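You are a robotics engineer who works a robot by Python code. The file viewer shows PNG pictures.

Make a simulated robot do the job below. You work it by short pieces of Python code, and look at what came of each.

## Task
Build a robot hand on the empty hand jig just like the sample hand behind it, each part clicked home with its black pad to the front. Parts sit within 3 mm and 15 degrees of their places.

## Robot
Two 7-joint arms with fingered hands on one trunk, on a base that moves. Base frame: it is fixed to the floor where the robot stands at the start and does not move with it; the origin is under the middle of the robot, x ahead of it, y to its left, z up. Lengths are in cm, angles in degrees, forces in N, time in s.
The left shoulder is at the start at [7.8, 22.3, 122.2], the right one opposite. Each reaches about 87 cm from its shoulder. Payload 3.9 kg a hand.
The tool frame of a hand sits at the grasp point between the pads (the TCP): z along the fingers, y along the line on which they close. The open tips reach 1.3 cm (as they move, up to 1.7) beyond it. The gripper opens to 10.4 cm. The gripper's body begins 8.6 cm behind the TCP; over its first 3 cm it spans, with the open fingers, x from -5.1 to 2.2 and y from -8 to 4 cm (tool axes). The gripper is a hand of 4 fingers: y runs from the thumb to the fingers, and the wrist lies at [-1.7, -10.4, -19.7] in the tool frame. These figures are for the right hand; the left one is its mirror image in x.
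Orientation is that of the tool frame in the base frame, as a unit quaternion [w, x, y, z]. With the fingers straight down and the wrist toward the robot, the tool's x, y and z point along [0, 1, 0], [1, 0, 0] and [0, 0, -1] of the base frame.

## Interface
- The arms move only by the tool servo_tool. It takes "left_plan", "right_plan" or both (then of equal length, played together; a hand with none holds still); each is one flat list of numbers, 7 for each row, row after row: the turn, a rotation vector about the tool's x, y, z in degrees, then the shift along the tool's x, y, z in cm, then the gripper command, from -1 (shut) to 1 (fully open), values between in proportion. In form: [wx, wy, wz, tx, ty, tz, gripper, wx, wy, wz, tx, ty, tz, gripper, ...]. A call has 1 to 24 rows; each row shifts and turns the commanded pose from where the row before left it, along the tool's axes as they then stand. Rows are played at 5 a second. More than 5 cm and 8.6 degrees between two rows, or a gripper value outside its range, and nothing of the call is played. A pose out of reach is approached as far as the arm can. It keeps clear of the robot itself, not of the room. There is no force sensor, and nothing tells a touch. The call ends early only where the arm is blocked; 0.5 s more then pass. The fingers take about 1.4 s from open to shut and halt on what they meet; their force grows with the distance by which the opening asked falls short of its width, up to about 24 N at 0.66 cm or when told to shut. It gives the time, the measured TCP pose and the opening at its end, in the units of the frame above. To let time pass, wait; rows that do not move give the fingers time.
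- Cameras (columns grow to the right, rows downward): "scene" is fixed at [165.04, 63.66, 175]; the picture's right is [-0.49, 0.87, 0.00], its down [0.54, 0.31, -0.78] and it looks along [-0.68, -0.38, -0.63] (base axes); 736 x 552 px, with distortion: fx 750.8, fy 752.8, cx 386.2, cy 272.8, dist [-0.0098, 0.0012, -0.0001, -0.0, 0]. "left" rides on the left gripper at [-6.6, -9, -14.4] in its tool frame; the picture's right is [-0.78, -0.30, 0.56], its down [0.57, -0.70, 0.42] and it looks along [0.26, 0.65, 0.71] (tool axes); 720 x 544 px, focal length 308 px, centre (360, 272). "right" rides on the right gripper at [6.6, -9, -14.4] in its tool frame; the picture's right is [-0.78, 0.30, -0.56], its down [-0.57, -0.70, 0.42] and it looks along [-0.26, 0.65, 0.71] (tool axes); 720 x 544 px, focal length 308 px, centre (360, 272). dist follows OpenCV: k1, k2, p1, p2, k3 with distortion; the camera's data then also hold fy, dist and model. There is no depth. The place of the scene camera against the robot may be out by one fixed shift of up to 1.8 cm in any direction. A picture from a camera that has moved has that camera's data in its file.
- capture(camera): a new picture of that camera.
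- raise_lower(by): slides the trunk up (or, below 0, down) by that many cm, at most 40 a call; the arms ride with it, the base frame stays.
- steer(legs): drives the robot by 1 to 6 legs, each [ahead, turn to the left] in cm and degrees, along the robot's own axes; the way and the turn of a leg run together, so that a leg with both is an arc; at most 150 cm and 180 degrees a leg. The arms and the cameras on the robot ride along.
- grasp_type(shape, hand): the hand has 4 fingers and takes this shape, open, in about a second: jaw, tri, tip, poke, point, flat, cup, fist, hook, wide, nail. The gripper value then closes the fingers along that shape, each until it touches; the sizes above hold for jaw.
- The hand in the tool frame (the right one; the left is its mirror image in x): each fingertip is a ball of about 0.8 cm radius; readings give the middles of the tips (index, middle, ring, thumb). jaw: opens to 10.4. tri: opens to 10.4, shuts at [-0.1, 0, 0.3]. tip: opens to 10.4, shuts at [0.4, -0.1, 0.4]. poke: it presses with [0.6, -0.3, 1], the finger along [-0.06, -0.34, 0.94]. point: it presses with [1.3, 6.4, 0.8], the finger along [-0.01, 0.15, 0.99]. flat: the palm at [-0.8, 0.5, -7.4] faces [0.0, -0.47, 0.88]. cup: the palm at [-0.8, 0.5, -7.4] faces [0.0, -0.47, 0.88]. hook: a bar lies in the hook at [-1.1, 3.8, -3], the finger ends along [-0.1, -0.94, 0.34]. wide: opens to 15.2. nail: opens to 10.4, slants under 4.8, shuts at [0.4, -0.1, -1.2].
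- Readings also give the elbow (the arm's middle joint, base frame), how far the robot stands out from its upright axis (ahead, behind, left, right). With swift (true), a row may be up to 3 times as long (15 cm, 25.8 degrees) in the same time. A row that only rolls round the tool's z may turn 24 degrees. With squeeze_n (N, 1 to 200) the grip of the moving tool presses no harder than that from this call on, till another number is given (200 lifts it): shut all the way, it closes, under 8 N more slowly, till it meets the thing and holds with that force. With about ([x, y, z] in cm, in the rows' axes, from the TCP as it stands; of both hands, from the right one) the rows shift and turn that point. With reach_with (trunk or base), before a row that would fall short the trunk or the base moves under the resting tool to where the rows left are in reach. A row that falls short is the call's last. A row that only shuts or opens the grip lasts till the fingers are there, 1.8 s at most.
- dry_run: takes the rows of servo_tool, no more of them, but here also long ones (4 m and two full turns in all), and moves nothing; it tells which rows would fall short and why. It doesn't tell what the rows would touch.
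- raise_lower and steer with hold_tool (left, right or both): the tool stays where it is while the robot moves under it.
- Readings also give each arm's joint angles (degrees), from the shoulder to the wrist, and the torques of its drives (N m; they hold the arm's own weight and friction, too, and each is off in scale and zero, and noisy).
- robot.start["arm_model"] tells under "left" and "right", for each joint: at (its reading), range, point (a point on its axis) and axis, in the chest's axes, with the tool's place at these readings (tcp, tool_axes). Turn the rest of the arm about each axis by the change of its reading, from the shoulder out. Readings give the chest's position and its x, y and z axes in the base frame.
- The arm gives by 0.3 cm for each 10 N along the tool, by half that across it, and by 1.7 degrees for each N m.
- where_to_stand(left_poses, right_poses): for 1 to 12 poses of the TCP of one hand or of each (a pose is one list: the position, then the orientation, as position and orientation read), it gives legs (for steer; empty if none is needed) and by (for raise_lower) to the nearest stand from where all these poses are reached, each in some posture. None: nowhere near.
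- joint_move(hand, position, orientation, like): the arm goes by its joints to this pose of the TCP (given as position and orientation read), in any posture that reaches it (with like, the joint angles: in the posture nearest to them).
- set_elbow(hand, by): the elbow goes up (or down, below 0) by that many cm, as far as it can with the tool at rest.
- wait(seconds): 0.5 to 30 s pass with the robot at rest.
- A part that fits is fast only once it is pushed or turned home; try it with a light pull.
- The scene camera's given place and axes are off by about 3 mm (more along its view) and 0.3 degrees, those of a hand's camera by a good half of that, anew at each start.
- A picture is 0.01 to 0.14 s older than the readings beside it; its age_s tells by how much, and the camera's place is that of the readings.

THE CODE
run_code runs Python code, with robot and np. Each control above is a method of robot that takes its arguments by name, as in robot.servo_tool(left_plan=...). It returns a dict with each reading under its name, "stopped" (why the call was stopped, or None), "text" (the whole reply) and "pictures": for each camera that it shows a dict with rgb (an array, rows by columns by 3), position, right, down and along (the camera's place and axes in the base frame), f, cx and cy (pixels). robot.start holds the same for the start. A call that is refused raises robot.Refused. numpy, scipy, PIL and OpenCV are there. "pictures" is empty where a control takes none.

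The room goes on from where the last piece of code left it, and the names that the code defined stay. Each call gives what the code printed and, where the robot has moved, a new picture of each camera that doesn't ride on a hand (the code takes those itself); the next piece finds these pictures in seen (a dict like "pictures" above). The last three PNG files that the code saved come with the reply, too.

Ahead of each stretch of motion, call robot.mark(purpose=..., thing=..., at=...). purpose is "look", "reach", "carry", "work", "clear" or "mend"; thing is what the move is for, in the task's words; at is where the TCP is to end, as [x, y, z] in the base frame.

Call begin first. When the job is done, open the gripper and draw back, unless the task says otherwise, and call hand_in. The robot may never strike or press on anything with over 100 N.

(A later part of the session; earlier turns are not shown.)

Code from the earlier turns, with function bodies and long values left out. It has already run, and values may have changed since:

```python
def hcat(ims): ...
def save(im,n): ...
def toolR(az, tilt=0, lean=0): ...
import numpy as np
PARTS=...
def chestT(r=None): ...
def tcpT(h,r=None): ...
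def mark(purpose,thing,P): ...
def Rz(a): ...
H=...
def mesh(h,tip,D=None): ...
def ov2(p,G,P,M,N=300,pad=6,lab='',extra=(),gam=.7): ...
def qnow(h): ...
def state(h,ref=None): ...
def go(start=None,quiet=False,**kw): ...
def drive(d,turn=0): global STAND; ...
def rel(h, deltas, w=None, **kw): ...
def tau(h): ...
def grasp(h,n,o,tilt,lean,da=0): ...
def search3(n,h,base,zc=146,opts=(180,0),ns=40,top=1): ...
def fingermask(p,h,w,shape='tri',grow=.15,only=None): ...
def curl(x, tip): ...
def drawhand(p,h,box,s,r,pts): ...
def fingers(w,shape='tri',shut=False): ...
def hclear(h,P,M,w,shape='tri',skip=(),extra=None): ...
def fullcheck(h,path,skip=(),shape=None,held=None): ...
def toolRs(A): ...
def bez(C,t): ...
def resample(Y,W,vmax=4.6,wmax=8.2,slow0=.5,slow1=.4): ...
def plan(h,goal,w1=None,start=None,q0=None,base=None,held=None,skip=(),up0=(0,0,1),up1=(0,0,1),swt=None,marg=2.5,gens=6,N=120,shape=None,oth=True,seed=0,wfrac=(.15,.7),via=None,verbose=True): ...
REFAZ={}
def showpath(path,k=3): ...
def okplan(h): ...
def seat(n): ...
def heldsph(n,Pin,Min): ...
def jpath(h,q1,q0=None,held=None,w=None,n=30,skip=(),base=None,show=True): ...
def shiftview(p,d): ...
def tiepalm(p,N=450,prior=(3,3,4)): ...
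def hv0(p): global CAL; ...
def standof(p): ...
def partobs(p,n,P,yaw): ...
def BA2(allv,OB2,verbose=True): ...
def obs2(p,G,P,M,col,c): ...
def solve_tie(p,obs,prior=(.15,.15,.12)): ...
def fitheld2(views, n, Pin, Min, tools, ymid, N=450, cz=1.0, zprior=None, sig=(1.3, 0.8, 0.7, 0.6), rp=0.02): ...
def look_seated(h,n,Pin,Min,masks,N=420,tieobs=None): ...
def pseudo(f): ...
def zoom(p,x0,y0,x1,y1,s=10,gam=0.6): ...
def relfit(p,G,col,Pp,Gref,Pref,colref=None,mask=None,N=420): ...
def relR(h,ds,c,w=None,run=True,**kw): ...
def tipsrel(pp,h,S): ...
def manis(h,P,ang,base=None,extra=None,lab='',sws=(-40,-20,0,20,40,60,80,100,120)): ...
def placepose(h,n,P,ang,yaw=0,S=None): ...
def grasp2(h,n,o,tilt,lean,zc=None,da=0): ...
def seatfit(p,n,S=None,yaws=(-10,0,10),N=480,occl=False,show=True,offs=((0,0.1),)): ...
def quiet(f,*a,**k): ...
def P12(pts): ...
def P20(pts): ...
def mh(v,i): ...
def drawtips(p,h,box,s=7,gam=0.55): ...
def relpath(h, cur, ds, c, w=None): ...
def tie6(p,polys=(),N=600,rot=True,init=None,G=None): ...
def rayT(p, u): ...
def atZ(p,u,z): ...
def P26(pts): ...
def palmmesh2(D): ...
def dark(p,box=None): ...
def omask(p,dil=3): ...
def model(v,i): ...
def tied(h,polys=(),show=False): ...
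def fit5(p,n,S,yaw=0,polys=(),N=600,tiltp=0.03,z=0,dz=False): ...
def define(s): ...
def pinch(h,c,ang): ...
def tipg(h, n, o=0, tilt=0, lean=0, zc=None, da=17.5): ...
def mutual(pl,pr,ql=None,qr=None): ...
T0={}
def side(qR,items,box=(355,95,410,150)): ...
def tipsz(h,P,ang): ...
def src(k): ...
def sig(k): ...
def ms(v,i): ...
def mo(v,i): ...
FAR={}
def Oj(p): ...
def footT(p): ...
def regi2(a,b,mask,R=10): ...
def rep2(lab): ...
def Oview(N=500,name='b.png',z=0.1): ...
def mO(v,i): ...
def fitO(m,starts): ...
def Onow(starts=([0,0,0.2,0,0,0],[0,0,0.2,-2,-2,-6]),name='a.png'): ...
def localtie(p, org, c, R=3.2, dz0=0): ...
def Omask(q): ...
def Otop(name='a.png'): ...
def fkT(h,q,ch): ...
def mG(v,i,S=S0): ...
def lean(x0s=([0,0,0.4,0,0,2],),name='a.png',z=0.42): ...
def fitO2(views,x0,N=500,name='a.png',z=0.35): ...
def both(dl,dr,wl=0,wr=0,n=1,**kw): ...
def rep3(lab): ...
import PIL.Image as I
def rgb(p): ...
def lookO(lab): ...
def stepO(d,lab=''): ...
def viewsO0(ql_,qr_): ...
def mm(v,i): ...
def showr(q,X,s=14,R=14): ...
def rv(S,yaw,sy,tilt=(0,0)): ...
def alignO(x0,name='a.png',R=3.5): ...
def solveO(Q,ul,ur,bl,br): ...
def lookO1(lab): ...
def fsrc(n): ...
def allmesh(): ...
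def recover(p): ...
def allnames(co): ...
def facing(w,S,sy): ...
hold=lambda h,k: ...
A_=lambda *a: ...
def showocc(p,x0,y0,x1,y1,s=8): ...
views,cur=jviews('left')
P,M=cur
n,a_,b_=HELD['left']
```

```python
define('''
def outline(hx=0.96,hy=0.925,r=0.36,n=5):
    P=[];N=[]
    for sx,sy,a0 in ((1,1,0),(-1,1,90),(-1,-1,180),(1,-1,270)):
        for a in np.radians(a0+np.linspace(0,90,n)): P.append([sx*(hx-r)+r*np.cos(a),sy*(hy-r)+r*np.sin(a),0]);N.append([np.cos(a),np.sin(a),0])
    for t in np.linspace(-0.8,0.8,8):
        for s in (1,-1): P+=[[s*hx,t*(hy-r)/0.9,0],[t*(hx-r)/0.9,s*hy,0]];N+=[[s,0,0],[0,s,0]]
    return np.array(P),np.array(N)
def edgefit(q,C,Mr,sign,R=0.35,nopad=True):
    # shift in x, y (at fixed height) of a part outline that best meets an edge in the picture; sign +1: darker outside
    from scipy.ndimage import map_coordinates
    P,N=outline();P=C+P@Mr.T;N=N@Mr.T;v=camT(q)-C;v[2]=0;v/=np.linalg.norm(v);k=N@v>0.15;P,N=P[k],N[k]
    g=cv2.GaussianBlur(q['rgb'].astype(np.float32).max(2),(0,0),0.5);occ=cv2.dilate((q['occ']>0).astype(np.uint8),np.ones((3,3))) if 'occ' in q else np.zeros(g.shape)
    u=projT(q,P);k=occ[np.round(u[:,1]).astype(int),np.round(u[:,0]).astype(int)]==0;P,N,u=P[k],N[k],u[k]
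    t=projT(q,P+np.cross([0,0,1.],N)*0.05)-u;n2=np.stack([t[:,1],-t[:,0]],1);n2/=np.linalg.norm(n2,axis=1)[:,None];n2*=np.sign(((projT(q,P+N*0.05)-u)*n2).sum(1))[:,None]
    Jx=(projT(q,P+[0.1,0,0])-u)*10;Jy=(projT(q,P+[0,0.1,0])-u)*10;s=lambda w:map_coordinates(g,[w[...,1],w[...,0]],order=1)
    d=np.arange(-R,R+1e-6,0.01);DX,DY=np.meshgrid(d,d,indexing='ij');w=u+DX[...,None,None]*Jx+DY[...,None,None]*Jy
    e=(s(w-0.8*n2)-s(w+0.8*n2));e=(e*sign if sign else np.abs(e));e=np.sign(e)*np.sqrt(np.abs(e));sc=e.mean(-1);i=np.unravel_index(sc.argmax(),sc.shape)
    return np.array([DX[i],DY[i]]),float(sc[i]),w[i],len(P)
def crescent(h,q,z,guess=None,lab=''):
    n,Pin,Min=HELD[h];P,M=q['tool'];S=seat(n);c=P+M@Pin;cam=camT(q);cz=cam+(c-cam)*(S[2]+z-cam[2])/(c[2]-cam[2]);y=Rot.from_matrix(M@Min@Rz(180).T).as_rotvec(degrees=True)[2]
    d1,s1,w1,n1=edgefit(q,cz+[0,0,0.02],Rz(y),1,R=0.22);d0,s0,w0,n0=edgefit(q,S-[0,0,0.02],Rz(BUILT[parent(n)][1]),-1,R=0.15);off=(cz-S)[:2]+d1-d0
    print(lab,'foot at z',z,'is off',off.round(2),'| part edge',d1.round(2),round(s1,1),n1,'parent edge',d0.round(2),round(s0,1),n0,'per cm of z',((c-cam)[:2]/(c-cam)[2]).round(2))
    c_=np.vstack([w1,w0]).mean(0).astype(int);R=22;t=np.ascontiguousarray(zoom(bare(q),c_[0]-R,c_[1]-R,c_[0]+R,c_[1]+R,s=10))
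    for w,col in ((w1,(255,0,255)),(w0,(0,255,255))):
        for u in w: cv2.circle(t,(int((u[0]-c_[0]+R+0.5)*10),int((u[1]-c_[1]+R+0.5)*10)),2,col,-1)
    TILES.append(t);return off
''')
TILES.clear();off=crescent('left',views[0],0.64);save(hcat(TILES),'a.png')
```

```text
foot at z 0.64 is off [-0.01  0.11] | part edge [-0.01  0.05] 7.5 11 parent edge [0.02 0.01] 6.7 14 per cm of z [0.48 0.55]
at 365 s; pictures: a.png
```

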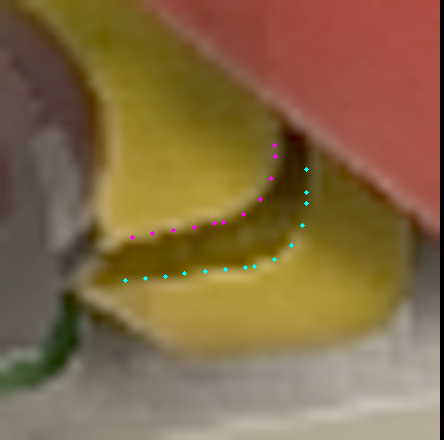

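```python
TILES.clear();T0['left']=tau('left');PZ['left']=tcpT('left')[0]
mark('carry',label('Y1'),tcpT('left')[0]-[0,0,0.6])
rel('left',[(0,-0.05,-0.15),(0,-0.06,-0.33)]);seam('left','Y1','down')
views,cur=jviews('left',show=False);off=crescent('left',views[0],0.3);save(hcat(TILES),'a.png')
```

```text
down F [-1.3 -0.4 -2. ] tcp [-0.01 -0.01 -0.42] w 1.68 [-0.08, -1.73, 0.16]
as held: foot [0.13 0.09 0.49] rot [ 0.2  0.2 -0.8]
 foot at z 0.3 is off [-0.01  0.03] | part edge [-0.01  0.05] 7.2 12 parent edge [0.04 0.01] 6.9 13 per cm of z [0.48 0.56]
at 366 s; pictures: scene, a.png
```

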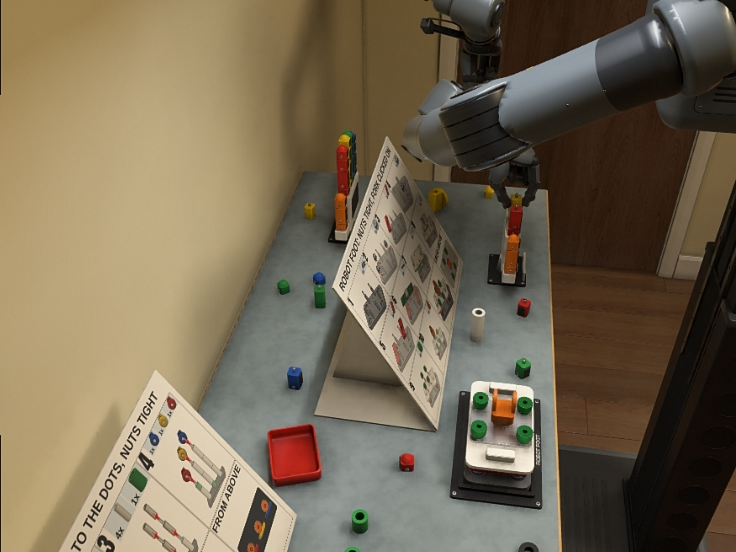

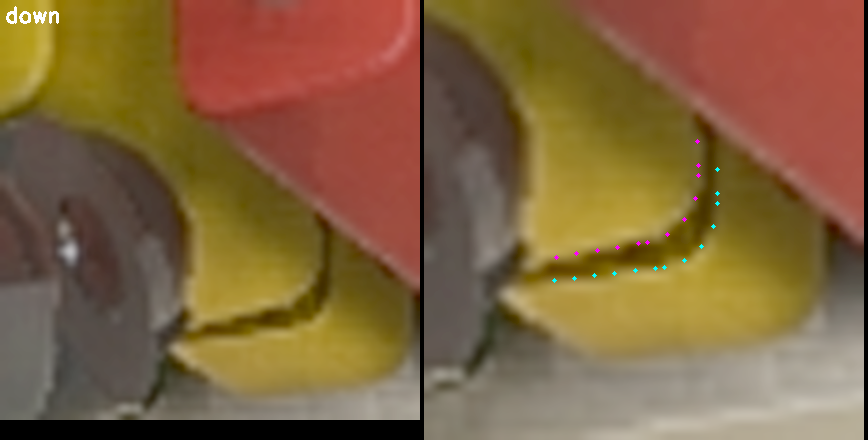

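```python
define('''
def home(h,gap,target=9.5,k=24.,cam=None,riv=None):
    n=HELD[h][0];mark('work',label(n),tcpT(h)[0]-[0,0,gap]);look=(lambda lab:gapof(h,n,lab,cam=cam,yaw=riv)) if riv is not None else (lambda lab:seam(h,n,lab,cam=cam))
    F=force(h,T0[h]);d=gap+max(0,7+F[2])/k;rel(h,[(0,0,-d*0.4),(0,0,-d*0.75),(0,0,-d)]);look('press')
    for _ in range(3):
        F=force(h,T0[h])
        if -F[2]>target-1.2 or np.hypot(*F[:2])>4: break
        rel(h,[(0,0,-min(0.3,max(0.1,(target+F[2])/k)))]);look('more')
    return force(h,T0[h])
def letgo(h,yaw,cam=None,riv=None,w=3.4):
    n=HELD[h][0];F=force(h,T0[h]);d=float(np.clip((-F[2]-5)/28,0,0.25));mark('clear',label(n),tcpT(h)[0]+[0,0,4])
    rel(h,[(0,0,d,0),(0,0,d,w)]);gapof(h,n,'open',cam=cam,yaw=riv) if riv is not None else seam(h,n,'open',cam=cam)
    BUILT[n]=(seat(n),yaw);TOPS[n[0]]+=H[n];HELD.pop(h)
''')
F=home('left',0.27,k=26);save(hcat(TILES[2:]),'a.png')
```

```text
press F [-0.7 -0.1 -3.2] tcp [ 0.   -0.13 -0.63] w 1.67 [-0.06, -1.67, 0.24]
more F [-2.6 -1.8 -9.6] tcp [-0.02 -0.15 -0.67] w 1.68 [-0.06, -1.67, 0.24]
at 367 s; pictures: scene, a.png
```

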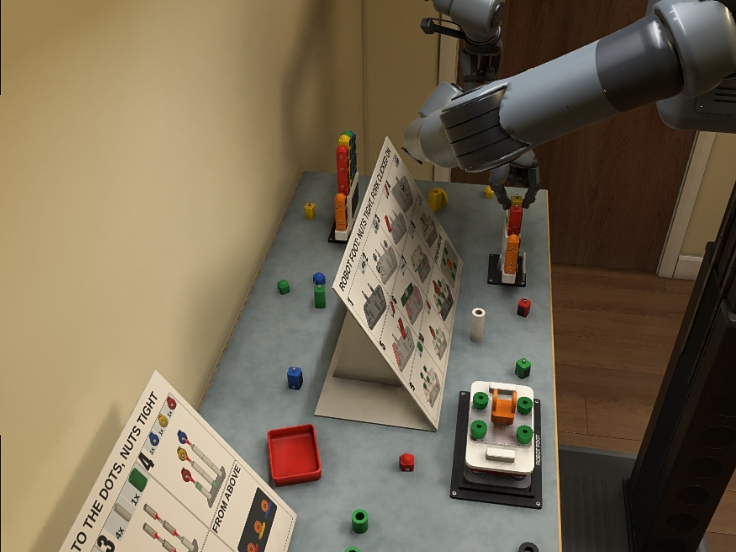

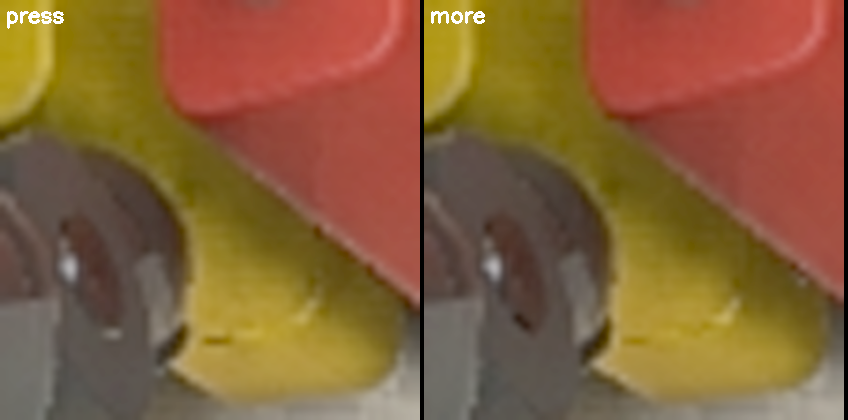

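```python
qa_=tied('left')
letgo('left',-1.);qb_=tied('left')
S=BUILT['Y1'][0]
print('top of Y1 against R1',studdz(bare(qa_),bare(qb_),S+[0,0,4.7],[BUILT['R1'][0]+[0,0,4.3]],r=0.45))
save(hcat(TILES[-2:]),'b.png')
v,t=stackfit('Y',cams=('left',),hand='left',z=0.0,N=600)
```

```text
open F [-0.8 -0.1 -1.2] tcp [-0.06 -0.19 -0.87] w 3.3 [0.01, -2.57, 0.26]
top of Y1 against R1 (0.01, 0.02)
finger Y foot [0.15 0.1  0.39] lean [-1.5  1.1] yaw 5.7 top off [0.2  0.17 0.39] cost 87
at 369 s; pictures: scene, b.png, a.png
```

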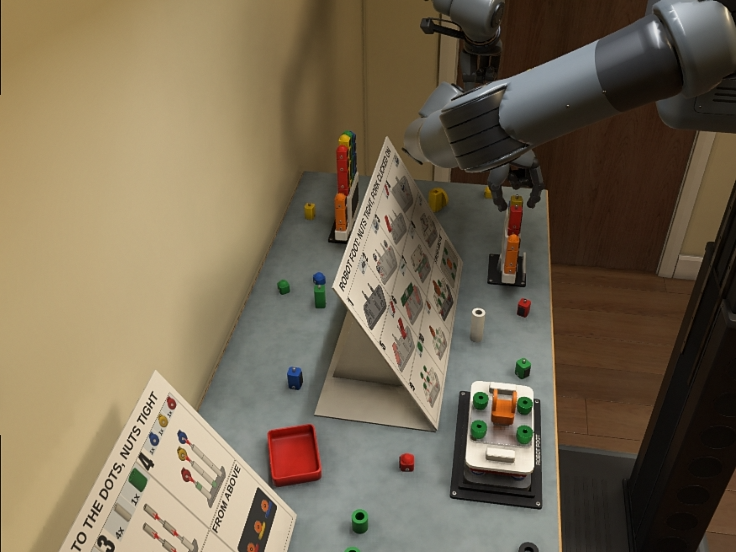

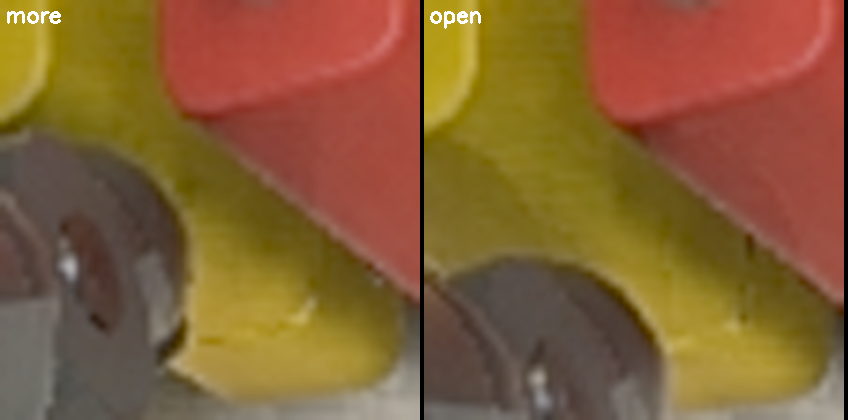

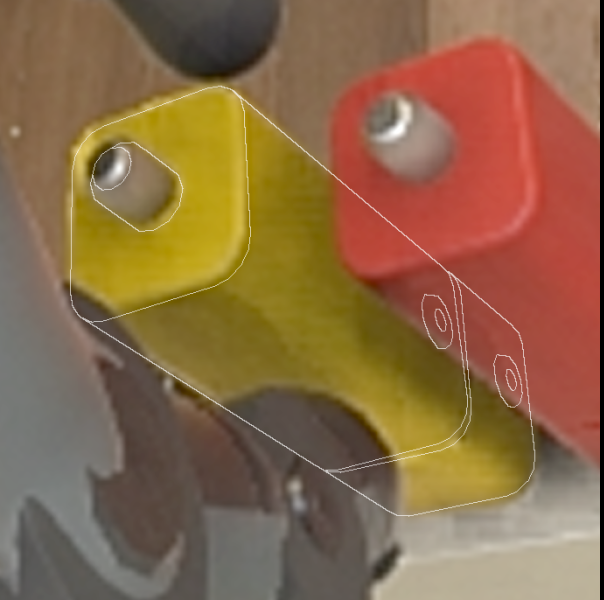

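```python
BUILT['Y1']=(BUILT['Y1'][0],3.);print(chestT()[1])
FB=baseAt(21.3)
for n,h in (('G1','right'),('B1','left')):
    FAR[n,h]=tsearch(n,h,FB,opts=(0,180,90,-90) if n=='B1' else (0,),tilts=(-6,0,4,8),leans=(-15,-8,0,8,15),ns=50,top=6)
print(qnow('left').round(0),qnow('right').round(0))
```

```text
[-20.06  41.27 145.48]
G1 r o0+ t8 l0 az-99 sw78 arm 4.6st hand 2.4lo cf20 [  53.   -3.  -85.   41. -126.   89.  -20.]
G1 r o0- t8 l-15 az-99 sw75 arm 0.8wa hand 0.8wa cf6 [ 56. -17. -99.  30.  78. -93. 159.]
B1 l o-90+ t0 l0 az107 sw115 arm 3.5st hand 2.9st cf38 [  60.   38. -109.   73. -111.   77.  -10.]
B1 l o90+ t0 l-8 az287 sw115 arm 3.3ca hand 3.3ca cf49 [ 38.  62. -98.  75. -25.  28.  71.]
B1 l o90- t0 l-15 az288 sw128 arm 4.7ca hand 4.7ca cf30 [ 50.  59. -98.  82. 134. -31. -74.]
B1 l o0+ t8 l8 az197 sw104 arm 3.2wa hand 2.1st cf50 [ 42.  51. -88.  61. -66.  65.  19.]
B1 l o0- t8 l8 az197 sw132 arm 3.1wa hand 2.1st cf27 [  61.   50. -110.   82.  124.  -51. -145.]
[ 63.  19. -95.  74. -61.  67.  74.] [  99.   72. -125.  119. -102.   82.  -17.]
at 369 s; pictures: none, as the robot has not moved
```

```python
dB=tsearch('B1','left',FB,opts=(0,),tilts=(5,),leans=(4,8),ns=120,top=2);dB=[d for d in dB if d['br']>0][0]
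dG=tsearch('G1','right',FB,opts=(0,),tilts=(3,),leans=(-6,0,6),ns=120,top=2);dG=[d for d in dG if d['br']>0][0]
fB=farplan('left','B1',dB,(41,66,116.5));showpath(fB['path'],2)
fG=farplan('right','G1',dG,(41,43,116.5));showpath(fG['path'],2)
mutual(fB['path'][-1:],fG['path'][-1:],fB['q'],fG['q']) if False else None
Cl,rl=armsph('left',fB['q'],FB);Cr,rr=armsph('right',fG['q'],FB);print('apart up',(np.linalg.norm(Cl[:,None]-Cr[None],axis=-1)-rl[:,None]-rr[None]).min())
Cl,rl=armsph('left',dB['q'],FB);Cr,rr=armsph('right',dG['q'],FB);print('apart down',(np.linalg.norm(Cl[:,None]-Cr[None],axis=-1)-rl[:,None]-rr[None]).min())
```

```text
B1 l o0+ t5 l4 az197 sw117 arm 2.1wa hand 2.1st cf38 [  54.   47. -109.   60.  -52.   61.   19.]
B1 l o0- t5 l4 az197 sw149 arm 2.1wa hand 2.1st cf21 [  71.   40. -126.   76.  141.  -49. -149.]
G1 r o0+ t3 l0 az-99 sw77 arm 4.5ca hand 2.6lo cf14 [  52.   -9.  -81.   33. -133.   93.  -21.]
plan left 8 rows cost 19.4 {'err': 0.02, 'arm': 1.0, 'hand': 0.3, 'handmin': 2.8, 'comfort': 35.0, 'sw': 112.0, 'len': 26.0} [  81.   83. -105.  102.  -55.   80.   37.]
  pre [ 19.7  66.3 116.5] [197.   3.   5.] q [  81.   83. -105.  102.  -55.   80.   37.] sw 112.0 drive {'wall': -0.0, 'card': 3.2}
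(42,64,96|-158,5,6) > (42,65,105|-154,7,6) > (41,66,113|-156,6,5) > (41,66,116|-163,3,5)
plan right 8 rows cost 22.5 {'err': 0.01, 'arm': 3.2, 'hand': 1.67, 'handmin': 4.17, 'comfort': 0.0, 'sw': 89.0, 'len': 25.0} [ 80.  20. -81.  85. -97. 115.  -1.]
  pre [ 19.7  43.3 116.5] [-99.   3.  -1.] q [ 80.  20. -81.  85. -97. 115.  -1.] sw 89.0 drive {'wall': 4.0, 'card': 3.2}
(41,45,97|-99,3,-1) > (42,44,104|-98,2,-1) > (42,43,112|-98,2,-1) > (41,43,116|-99,3,-1)
apart up 8.597216251967872
apart down 6.200099270478465
at 369 s; pictures: none, as the robot has not moved
```

```python
fB=farplan('left','B1',dB,(37.5,67,116.5),ang_up=(197,12,5));showpath(fB['path'],2)
for au in ((-99,12,0),(-99,10,10),(-99,10,-10),(-115,10,0)):
    fG=farplan('right','G1',dG,(41,42,116.5),ang_up=au)
```

```text
plan left 8 rows cost 12.4 {'err': 0.01, 'arm': 2.2, 'hand': 0.25, 'handmin': 2.75, 'comfort': 28.0, 'sw': 112.0, 'len': 28.0} [  83.   94. -106.  116.  -64.   72.   42.]
  pre [ 16.2  67.3 116.5] [197.  12.   5.] q [  83.   94. -106.  116.  -64.   72.   42.] sw 112.0 drive {'wall': 5.7, 'card': 2.9}
(41,66,96|-158,9,5) > (42,67,105|-154,12,5) > (41,67,113|-158,11,5) > (38,67,116|-163,12,5)
plan right 8 rows cost 22.4 {'err': 0.01, 'arm': 2.9, 'hand': 1.31, 'handmin': 3.81, 'comfort': 0.0, 'sw': 83.0, 'len': 26.0} [  74.   27.  -74.   95. -103.  112.   -1.]
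  pre [ 19.7  42.3 116.5] [-99.  12.   0.] q [  74.   27.  -75.   95. -103.  112.   -1.] sw 84.0 drive {'wall': 4.8, 'card': 3.0}
plan right 8 rows cost 22.7 {'err': 0.01, 'arm': 3.0, 'hand': 1.29, 'handmin': 3.79, 'comfort': 0.0, 'sw': 87.0, 'len': 26.0} [  77.   25.  -78.   98. -107.  112.    8.]
  pre [ 19.7  42.3 116.5] [-99.  10.  10.] q [  77.   25.  -78.   99. -108.  113.    7.] sw 86.0 drive {'card': 3.2}
plan right 8 rows cost 22.7 {'err': 0.01, 'arm': 2.2, 'hand': 1.41, 'handmin': 3.91, 'comfort': 0.0, 'sw': 82.0, 'len': 26.0} [ 73.  26. -73.  88. -97. 114.  -8.]
  pre [ 19.7  42.3 116.5] [-99.  10. -10.] q [ 73.  26. -73.  88. -97. 114.  -8.] sw 82.0 drive {'wall': 1.2, 'card': 2.9}
plan right 8 rows cost 22.8 {'err': 0.01, 'arm': 2.9, 'hand': 1.17, 'handmin': 3.67, 'comfort': 0.0, 'sw': 82.0, 'len': 26.0} [ 73.  25. -74.  90. -98. 113.  13.]
  pre [ 19.7  42.3 116.5] [-115.   10.    0.] q [ 73.  25. -74.  90. -98. 113.  13.] sw 81.0 drive {'wall': 2.8, 'card': 3.0}
at 369 s; pictures: none, as the robot has not moved
```

```python
define('''
def chain(h,n,p,g,base=None,w=3.3,swt=None):
    # after path p at this stand: the drive, then the way down to grasp g at the far stand
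    base=base or FB;q=simcheck(h,qnow(h),p,chestT(),(*tcpT(h),GRIP[h]))[-1];print('  drive',drvclear(h,q,chestT(),22.8))
    s=(p[-1][0]+base[1]-chestT()[1],angles(p[-1][1],g[1][0]),w)
    d=plan(h,(g[0]+[0,0,3],g[1]),w1=w,start=s,q0=q,base=base,skip=(n,),oth=False,swt=swt,verbose=False)
    qs=simcheck(h,q,list(d)+[(g[0],toolR(*g[1]),3.1)],base,(s[0],toolR(*s[1]),w),skip=(n,),lab='  down');return q,qs[-1]
''')
REFAZ['left']=197;REFAZ['right']=-99
gB=(dB['P'],dB['ang']);gG=(dG['P'],dG['ang'])
pL=leave('left',3.0,(fB['pre'],fB['ang']),3.3,oth=False,swt=110);showpath(pL,2)
qa1,qa2=chain('left','B1',pL,gB)
pR=plan('right',(A_(19.7,41.5,116.5),A_(-99,6,0)),w1=3.3,start=state('right',-99),oth=False,swt=115);showpath(pR,2)
qb1,qb2=chain('right','G1',pR,gG)
for k in (0,2,4,6):
    a,b=pad2(pL,hold('right',k)+list(pR));print(k,end=' ');mutual(a,b)
for x,y,B in ((qa1,qb1,chestT()),(qa2,qb2,FB)):
    Cl,rl=armsph('left',x,B);Cr,rr=armsph('right',y,B);print('apart',(np.linalg.norm(Cl[:,None]-Cr[None],axis=-1)-rl[:,None]-rr[None]).min())
```

```text
plan left 10 rows cost 14.1 {'err': 0.01, 'arm': 4.8, 'hand': 0.92, 'handmin': 1.26, 'comfort': 27.0, 'sw': 108.0, 'len': 39.0} [ 68.  94. -90. 116. -66.  76.  44.]
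(8,31,104|-160,-7,-2) > (10,37,106|-161,-5,-2) > (11,46,109|-162,-0,-0) > (13,54,112|-164,5,2) > (15,63,115|-164,10,4) > (16,67,117|-163,12,5)
 left 12 rows err 0.01 comfort 27.0 end [ 68.  94. -90. 116. -66.  76.  44.] sw 108.0 arm {'card': 4.5, 'built': 3.1} hand {'built': 0.35} held 
  drive {'wall': 5.0, 'card': 2.9}
  down left 9 rows err 0.01 comfort 32.0 end [ 48.  48. -97.  59. -62.  66.  22.] sw 109.0 arm {'table': 4.7, 'wall': 1.6, 'card': 2.7, 'strut': 3.4} hand {'table': 1.32, 'wall': 2.13, 'strut': 2.1} held 
plan right 9 rows cost 10.9 {'err': 0.01, 'arm': 12.5, 'hand': 8.91, 'handmin': 11.41, 'comfort': 22.0, 'sw': 115.0, 'len': 31.0} [ 100.   25. -102.   92.  -78.   93.   -1.]
(18,13,112|-99,2,-0) > (18,21,113|-99,3,-1) > (19,29,114|-100,4,-1) > (19,37,116|-100,5,-0) > (20,42,116|-99,6,0)
 right 9 rows err 0.01 comfort 22.0 end [ 100.   25. -102.   92.  -78.   93.   -1.] sw 115.0 arm {} hand {} held 
  drive {'wall': 4.0, 'card': 3.1}
  down right 9 rows err 0.01 comfort 10.0 end [  66.  -13. -119.   30.  -88.   81.  -18.] sw 110.0 arm {'table': 5.3, 'wall': 4.7, 'card': 3.1, 'strut': 5.0} hand {'table': 2.02} held 
0 arms apart: min -0.9 at row 6 end 10.6
2 arms apart: min 5.2 at row 6 end 10.6
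4 arms apart: min 7.0 at row 1 end 10.6
6 arms apart: min 7.0 at row 1 end 10.6
apart 10.611864692905073
apart 6.218585878024464
at 369 s; pictures: none, as the robot has not moved
```

```python
a,b=pad2(pL,hold('right',3)+list(pR));d=mutual(a,b);print(rowclr('left',pL)[:5])
if d.min()>4 and dry2(left=a,right=b):
    mark('reach','blue long segment and green long segment',b[-1][0]);go(left=a,right=b)
    D=[drvclear(h,qnow(h),chestT(),22.8) for h in ('left','right')];print(D)
    if min(min(x.values()) for x in D)>2.2:
        mark('reach','blue long segment and green long segment',gG[0]);drive(21.2)
        pl,vl_,tl=see('left','B1');pr,vr_,tr=see('right','G1');save(hcat(list(tl)+list(tr)),'a.png')
        I.fromarray(np.hstack([pl['rgb'],pr['rgb']])).save('b.png')
```

```text
arms apart: min 7.0 at row 1 end 10.6
[0.4, 0.6, 1.9, 2.7, 5.8]
dry: every row is in reach |  | 
left P[ 16.23  67.28 116.38] ang[-163.1   11.9    4.7] w3.37 sw108 q[ 66.  93. -88. 116. -67.  76.  44.] zc145.9 {} err[ 0.03 -0.02 -0.12] [ 0.2  0.2 -0.1]
right P[ 20.06  41.12 116.54] ang[-99.4   6.    0.3] w3.5 sw114 q[  99.   25. -102.   92.  -79.   93.   -0.] zc145.9 {} err[ 0.36 -0.38  0.04] [-0.  -0.3 -0.4]
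[{'wall': 4.9, 'card': 2.7}, {'wall': 3.6, 'card': 3.1}]
drive None [ 1.1 41.4 -1.1] [  0.89  41.08 146.15] -1.07
left P[ 37.2   66.86 116.54] ang[-163.4   12.     5. ] w3.37 sw108 q[ 66.  93. -88. 116. -67.  75.  44.] zc146.2 {}
right P[ 40.94  40.61 116.59] ang[-99.6   6.1   0.4] w3.5 sw115 q[  99.   25. -102.   92.  -79.   93.   -1.] zc146.2 {'wall': 5.4}
B1 [ 41.53  65.19 176.59   3.35] dev 0.0 6.3
G1 [ 41.73  45.38 -81.05   4.  ] dev 0.0 9.7
at 374 s; pictures: scene, a.png, b.png
```

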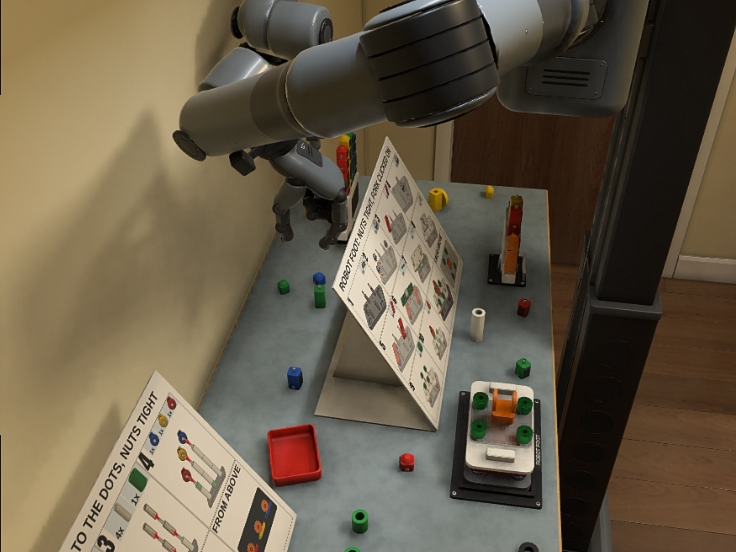

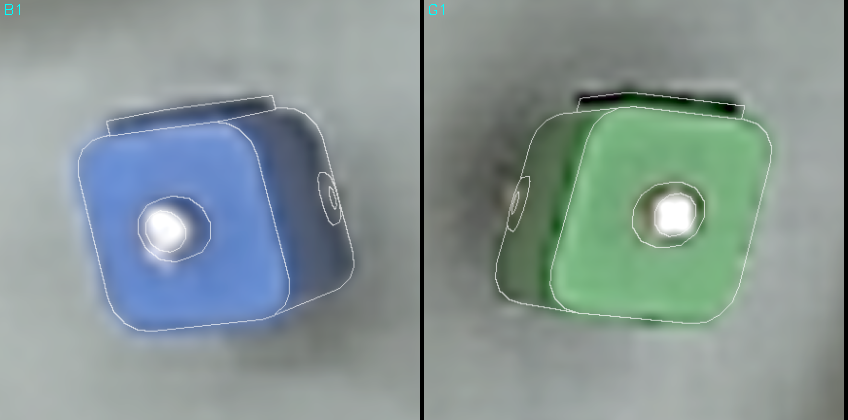

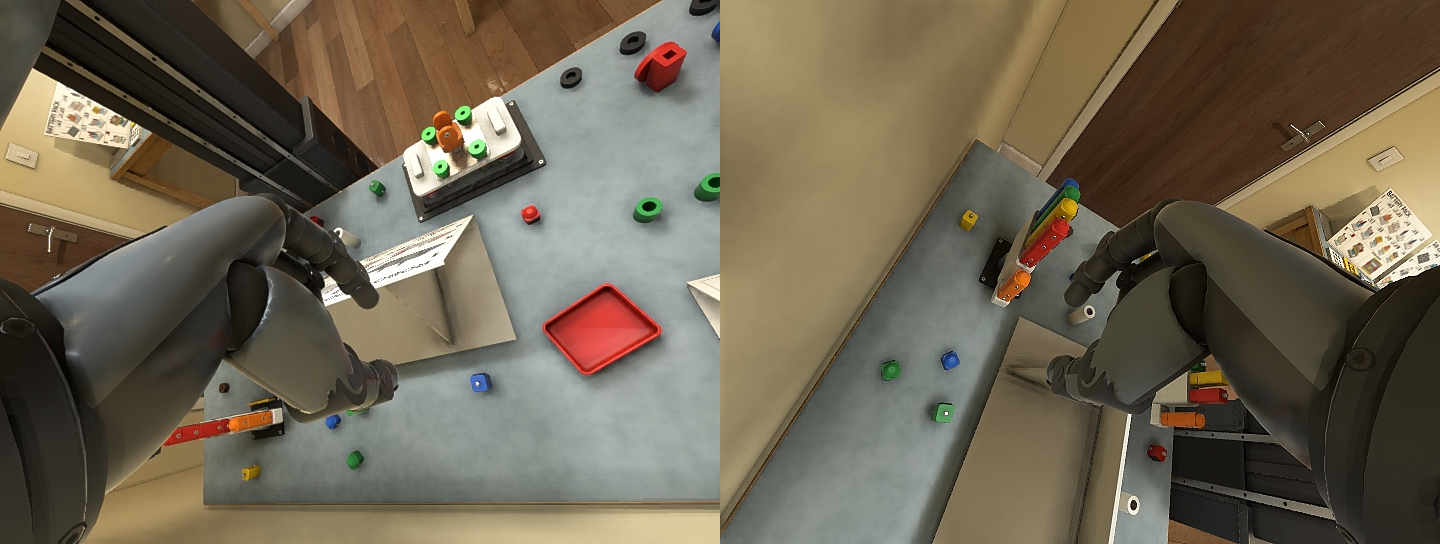

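```python
PARTS['B1']=(41.57,65.2,177.5,0);PARTS['G1']=(41.77,45.36,-80.5,0)
B0_=chestT();res={}
for t,l in ((5,4),(6,6),(7,4)):
    g=tipg('left','B1',0,t,l);s=state('left',g[1][0]);p=plan('left',(g[0]+[0,0,4],g[1]),w1=3.3,start=s,skip=('B1',),oth=False,verbose=False)
    simcheck('left',qnow('left'),list(p)+[(g[0],toolR(*g[1]),3.1)],B0_,(*tcpT('left'),3.3),skip=('B1',),lab=str((t,l)));res['l',t,l]=(g,p)
for t,l in ((3,0),(0,0),(3,-6)):
    g=tipg('right','G1',0,t,l);s=state('right',g[1][0]);p=plan('right',(g[0]+[0,0,4],g[1]),w1=3.3,start=s,skip=('G1',),oth=False,verbose=False)
    simcheck('right',qnow('right'),list(p)+[(g[0],toolR(*g[1]),3.1)],B0_,(*tcpT('right'),3.3),skip=('G1',),lab=str((t,l)));res['r',t,l]=(g,p)
mutual(res['l',6,6][1],res['r',3,0][1]);
```

```text
(5, 4) left 9 rows err 0.01 comfort 32.0 end [ 47.  47. -96.  57. -63.  66.  21.] sw 108.0 arm {'table': 4.7, 'wall': 1.6, 'card': 2.6, 'strut': 3.4} hand {'table': 1.32, 'wall': 2.15, 'strut': 2.09} held 
(6, 6) left 9 rows err 0.01 comfort 32.0 end [ 46.  48. -95.  57. -62.  65.  19.] sw 108.0 arm {'table': 4.7, 'wall': 2.1, 'card': 2.9, 'strut': 3.5} hand {'table': 1.29, 'wall': 2.49, 'strut': 2.12} held 
(7, 4) left 9 rows err 0.01 comfort 31.0 end [ 46.  48. -96.  59. -64.  64.  22.] sw 108.0 arm {'table': 4.8, 'wall': 2.2, 'card': 2.4, 'strut': 3.2} hand {'table': 1.25, 'card': 2.36, 'strut': 1.97} held 
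(3, 0) right 8 rows err 0.01 comfort 8.0 end [  64.  -15. -119.   25.  -89.   81.  -20.] sw 108.0 arm {'table': 5.3, 'wall': 4.7, 'card': 3.4, 'strut': 5.0} hand {'table': 2.02} held 
(0, 0) right 8 rows err 0.01 comfort 3.0 end [  61.  -20. -122.   16.  -90.   84.  -23.] sw 109.0 arm {'table': 5.1, 'wall': 4.7, 'card': 3.5, 'strut': 5.3} hand {'table': 2.13} held 
(3, -6) right 8 rows err 0.09 comfort 0.0 end [  58.  -23. -120.    5.  -87.   86.  -34.] sw 101.0 arm {'table': 5.3, 'wall': 3.0, 'card': 3.8, 'strut': 5.8} hand {'table': 2.05} held 
arms apart: min 5.8 at row 5 end 6.4
at 374 s; pictures: none, as the robot has not moved
```

```python
g=tipg('right','G1',0,3,6);s=state('right',g[1][0]);p=plan('right',(g[0]+[0,0,4],g[1]),w1=3.3,start=s,skip=('G1',),oth=False,verbose=False)
simcheck('right',qnow('right'),list(p)+[(g[0],toolR(*g[1]),3.1)],B0_,(*tcpT('right'),3.3),skip=('G1',))
a,b=pad2(res['l',6,6][1],p);d=mutual(a,b)
if d.min()>3.5 and dry2(left=a,right=b):
    mark('reach','blue long segment and green long segment',g[0]);go(left=a,right=b)
    jobs={'left':('B1',0,6,6,None),'right':('G1',0,3,6,None)}
    paths,start,gs=down2(jobs);mutual(paths['left'],paths['right'])
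```

```text
right 8 rows err 0.01 comfort 11.0 end [  66.  -12. -120.   34.  -92.   78.  -10.] sw 110.0 arm {'table': 5.4, 'wall': 5.7, 'card': 1.9, 'strut': 4.3} hand {'table': 2.0, 'card': 2.17} held 
arms apart: min 6.0 at row 4 end 7.3
dry: every row is in reach |  | 
left P[41.79 64.69 91.32] ang[-163.4    3.5    7.5] w3.37 sw107 q[ 48.  53. -94.  66. -64.  67.  23.] zc146.2 {'wall': 1.7, 'strut': 4.5} err[ 0.36 -0.18 -0.39] [0.1 0.3 0. ]
right P[41.85 45.35 92.32] ang[-99.8   4.9   4.6] w3.5 sw104 q[  70.   -5. -109.   46. -100.   84.   -6.] zc146.2 {'card': 2.6, 'strut': 5.6} err[0.47 0.16 0.03] [ 0.1  0.1 -0.2]
B1 [ 41.5   65.4  176.51   3.35] dev 0.0 34.9
G1 [ 41.65  45.31 -80.61   4.  ] dev 0.0 18.4
 left 4 rows err 0.01 comfort 49.0 end [ 45.  48. -94.  58. -64.  66.  18.] sw 107.0 arm {'table': 4.7, 'wall': 1.9, 'strut': 3.6} hand {'table': 1.29, 'wall': 2.03, 'strut': 2.28} held 
 right 4 rows err 0.01 comfort 13.0 end [  63.  -10. -112.   36. -102.   81.   -9.] sw 103.0 arm {'table': 5.4, 'card': 1.9, 'strut': 4.2} hand {'table': 2.0, 'card': 2.19} held 
arms apart: min 7.3 at row 0 end 7.7
at 376 s; pictures: scene
```

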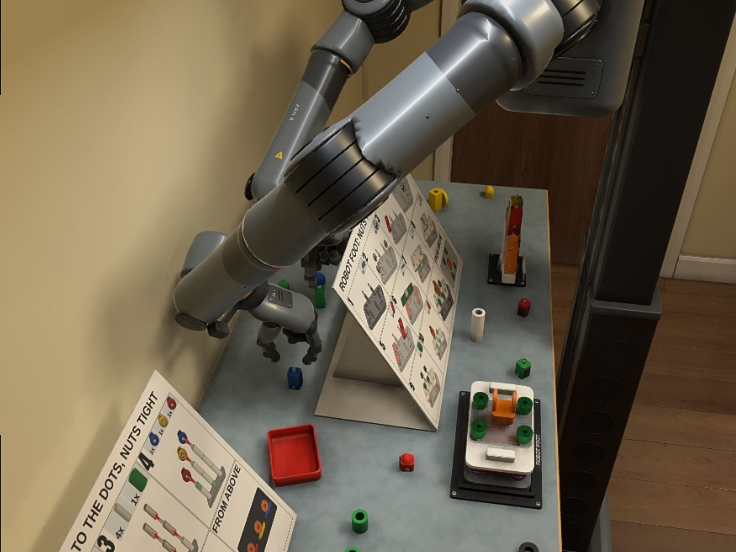

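```python
jobs={'left':('B1',0,6,6,None),'right':('G1',0,3,3,None)}
paths,start,gs=down2(jobs)
if dry2(**paths):
    r=go(start=start,**paths);out=check2(jobs)
```

```text
B1 [ 41.5   65.4  176.46   3.35] dev 0.0 40.2
G1 [ 41.65  45.31 -80.8    4.  ] dev 0.0 21.0
 left 4 rows err 0.01 comfort 49.0 end [ 45.  48. -94.  58. -64.  66.  18.] sw 107.0 arm {'table': 4.7, 'wall': 1.9, 'strut': 3.6} hand {'table': 1.29, 'wall': 2.03, 'strut': 2.28} held 
 right 4 rows err 0.01 comfort 11.0 end [  63.  -12. -111.   32. -101.   82.  -14.] sw 102.0 arm {'table': 5.4, 'wall': 5.9, 'card': 2.6, 'strut': 4.5} hand {'table': 2.01} held 
dry: every row is in reach |  | 
left P[41.27 65.22 87.97] ang[-164.3    3.5    7.6] w3.13 sw107 q[ 45.  49. -94.  59. -64.  66.  19.] zc146.2 {'table': 5.0, 'wall': 2.5, 'strut': 3.7} err[-0.08  0.15  0.26] [-0.   0.2  0.1]
right P[41.24 44.95 88.43] ang[-99.7   3.5   1.6] w3.38 sw95 q[  60.  -10. -102.   33. -110.   85.  -14.] zc146.2 {'table': 5.4, 'wall': 5.9, 'card': 3.5, 'strut': 4.4} err[-0.04 -0.19  0.12] [-0.3  0.3  0.1]
B1 [ 41.54  65.42 177.12   3.35] dev 0.0 28.0
left grip error in tool [ 0.02 -0.05  0.24] T [ 0.07 -0.03 -0.23] yaw 0.7
G1 [ 41.66  45.29 -81.96   4.  ] dev 0.0 24.4
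right grip error in tool [ 0.06 -0.16  0.06] T [ 0.08  0.15 -0.05] yaw -1.2
at 377 s; pictures: scene, a.png
```

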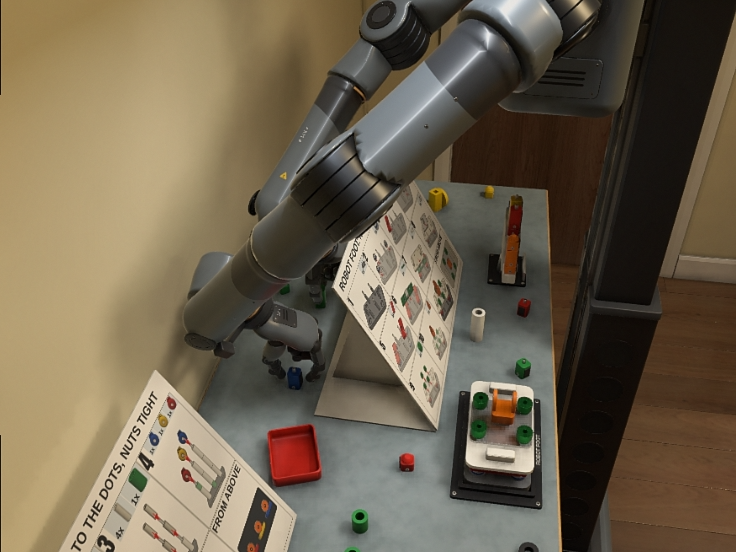

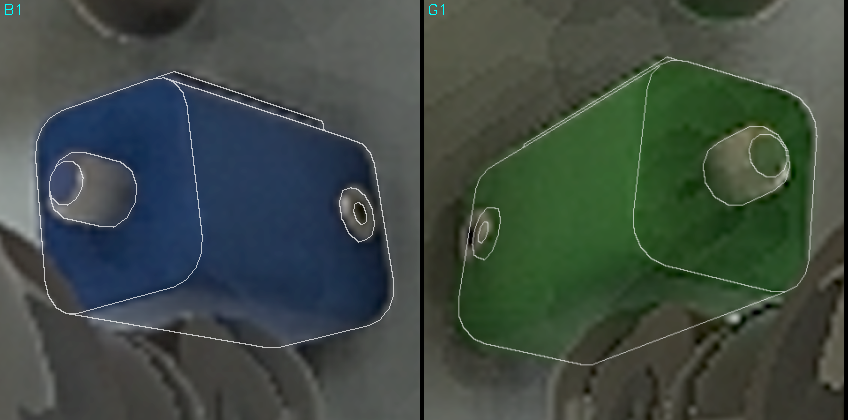

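```python
define('''
def gripfit(h,n,p,v,occ=None):
    P,M=p['tool'];Pin=M.T@(np.r_[v[:2],85.]-P);Min=M.T@Rz(v[2]);PARTS[n]=(v[0],v[1],v[2],0)
    PLACED.add(n);q=hv(cap(h));ft=np.array(LAST[h+'_fingertips']);print('tips',ft[0],ft[3],'w',LAST[h+'_gripper_width'])
    m=hmask(h,q,n[0]);m=occ(m) if occ else m
    a,b,ts=fitH(h,n,[m],Pin,Min,q['tool'],pri=(0.5,0.5,25,0.1,0.1,0.01),show=True)
    inhand(h,n,a,b,Pin,Min);HELD[h]=(n,a,b);return ts
def refit(hs=('left','right'),name='a.png',pri=(2,2,8,0.03,0.03,0.01)):
    ts=[]
    for h in hs:
        if h not in HELD: continue
        n,Pin,Min=HELD[h];q=hv(cap(h));a_,b_,t=fitH(h,n,[hmask(h,q,n[0])],Pin,Min,q['tool'],pri=pri,sig=(3,2,1.3,0.8,0.7));inhand(h,n,a_,b_,Pin,Min);HELD[h]=(n,a_,b_);ts+=t
    save(hcat(ts),name)
''')
shut2(jobs,out,sq=18)
```

```text
tips [-0.78  1.36  0.43] [ 0.33 -1.71  0.22] w 1.71
held B1 d [ 0.19  0.22 -0.  ] [4.  0.7 5.2] costs [(16, 5), (17, 5), (17, 5)] | bottom rel seat [ 33.27  38.48 -13.03] rot [ 1.1 -4.6 -7.6]
 in hand: shift [0.22 0.01 0.01] turn [-1.2  4.5 -4.7] tips in part [[1.56, -0.05, 2.44], [-1.69, -0.31, 2.73]]
tips [0.86 1.28 0.37] [-0.33 -1.71  0.2 ] w 1.71
held G1 d [-0.15  0.37  0.  ] [ 6.8 -2.4 -5.9] costs [(24, -6), (25, -6), (25, -6)] | bottom rel seat [ 33.08  16.06 -13.08] rot [  6.   -5.4 104.2]
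 in hand: shift [-0.28  0.02 -0.  ] turn [0.  6.9 6.3] tips in part [[1.41, 0.05, 3.13], [-1.81, 0.17, 3.06]]
at 379 s; pictures: scene, a.png
```

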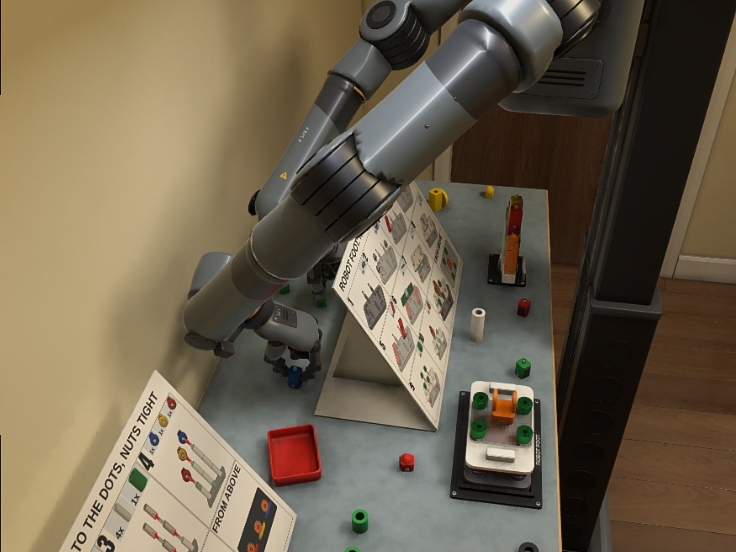

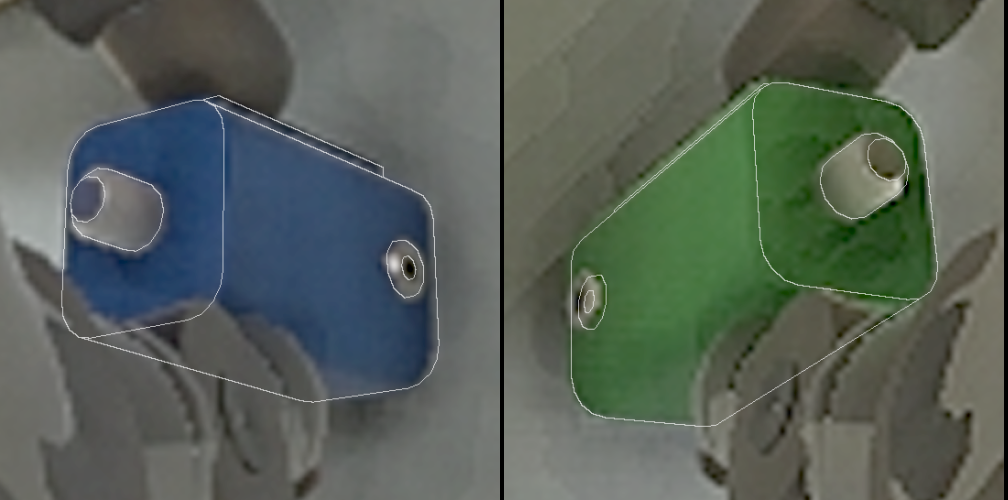

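```python
REFAZ['left']=197;REFAZ['right']=-99
pL,qL_=lift('left',(38,67,118),(197,10,5));showpath(pL,1)
pR,qR_=lift('right',(41,41,118.6),(-104,6,2),swt=112);showpath(pR,1)
a,b=pad2(pL,pR);d=mutual(a,b)
```

```text
plan left 8 rows cost 11.2 {'err': 0.02, 'arm': 2.4, 'hand': 0.24, 'handmin': 2.6, 'comfort': 30.0, 'sw': 106.0, 'len': 29.0} [ 63.  93. -83. 114. -65.  79.  44.]
 left 10 rows err 0.01 comfort 30.0 end [ 63.  93. -83. 114. -65.  79.  44.] sw 106.0 arm {'wall': 2.2, 'card': 2.3, 'strut': 4.0} hand {'table': 1.87, 'card': 2.26} held {'table': 1.0, 'card': 5.2, 'strut': 4.7}
  drive {'wall': 5.4, 'card': 3.1}
(41,65,89|-164,4,8) > (41,65,90|-164,4,8) > (41,66,92|-161,4,9) > (42,66,96|-155,6,11) > (42,66,100|-153,7,12) > (42,66,105|-153,7,12) > (42,66,110|-156,7,11) > (41,66,114|-160,8,9) > (39,67,117|-162,9,7) > (38,67,118|-163,10,5)
plan right 9 rows cost 15.1 {'err': 0.01, 'arm': 2.5, 'hand': 2.48, 'handmin': 2.87, 'comfort': 9.0, 'sw': 100.0, 'len': 30.0} [ 89.  27. -88.  92. -88. 106.   6.]
 right 11 rows err 0.0 comfort 9.0 end [ 88.  27. -88.  92. -88. 106.   6.] sw 99.0 arm {'wall': 5.4, 'card': 2.6, 'strut': 4.6} hand {'table': 2.42} held {'table': 1.0, 'loose': 4.0}
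  drive {'wall': 5.4, 'card': 3.2}
(41,45,89|-100,4,2) > (41,45,91|-100,4,2) > (41,44,93|-97,5,2) > (42,42,96|-92,7,4) > (42,40,99|-88,9,5) > (42,39,103|-87,11,5) > (42,38,107|-89,12,5) > (42,39,111|-92,12,4) > (42,40,115|-98,10,3) > (41,40,118|-102,8,2) > (41,41,119|-104,6,2)
arms apart: min 7.3 at row 0 end 11.0
at 379 s; pictures: none, as the robot has not moved
```

```python
if dry2(left=a,right=b):
    mark('carry','blue long segment and green long segment',b[-1][0]);go(left=a,right=b)
    D=[drvclear(h,qnow(h),chestT(),-23,held=HELD[h],w=2.0) for h in ('left','right')];print(D)
    if min(min(d.values()) for d in D)>2.2:
        mark('carry','blue long segment and green long segment',seat('G1')+[0,0,3]);drive(-21.2)
    refit()
```

```text
dry: every row is in reach |  | 
left P[ 37.8   67.14 118.07] ang[-163.    10.3    5. ] w1.65 sw107 q[ 65.  94. -84. 115. -65.  79.  44.] zc146.1 {'wall': 5.7} err[-0.2   0.14  0.07] [ 0.  -0.3 -0. ]
right P[ 40.58  41.25 118.51] ang[-104.1    6.     2.3] w1.72 sw104 q[ 92.  26. -92.  93. -85. 103.   7.] zc146.1 {'wall': 5.8} err[-0.42  0.25 -0.09] [-0.1 -0.3 -0.1]
[{'wall': 5.7, 'card': 3.3}, {'wall': 5.8, 'card': 3.1}]
drive None [-19.7  41.6  -0.8] [-20.15  41.41 146.02] -1.08
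left P[ 16.34  67.47 118.22] ang[-163.    10.4    5. ] w1.65 sw107 q[ 65.  94. -84. 115. -65.  79.  44.] zc146.0 {}
right P[ 19.06  41.63 118.54] ang[-104.1    6.     2.3] w1.72 sw104 q[ 92.  26. -92.  93. -85. 103.   7.] zc146.0 {}
held B1 d [-0.17 -0.07 -0.  ] [-2.1  1.3 -4.5] costs [(21, -5), (23, -5), (23, -5)] | bottom rel seat [ 8.5  41.05 17.23] rot [ 3.4 -8.2 -1.5]
 in hand: shift [-0.11  0.05  0.  ] turn [ 2.2 -2.   4.2] tips in part [[1.61, 0.0, 2.44], [-1.59, -0.3, 2.8]]
held G1 d [ 0.21 -0.05 -0.03] [-0.5  0.8  5.2] costs [(38, 5), (40, 5), (43, 5)] | bottom rel seat [11.2  12.79 17.1 ] rot [ 5.4 -8.3 94.7]
 in hand: shift [ 0.26 -0.04 -0.03] turn [ 0.9 -0.5 -5.1] tips in part [[1.38, -0.03, 3.08], [-1.74, 0.16, 2.99]]
at 384 s; pictures: scene, a.png
```

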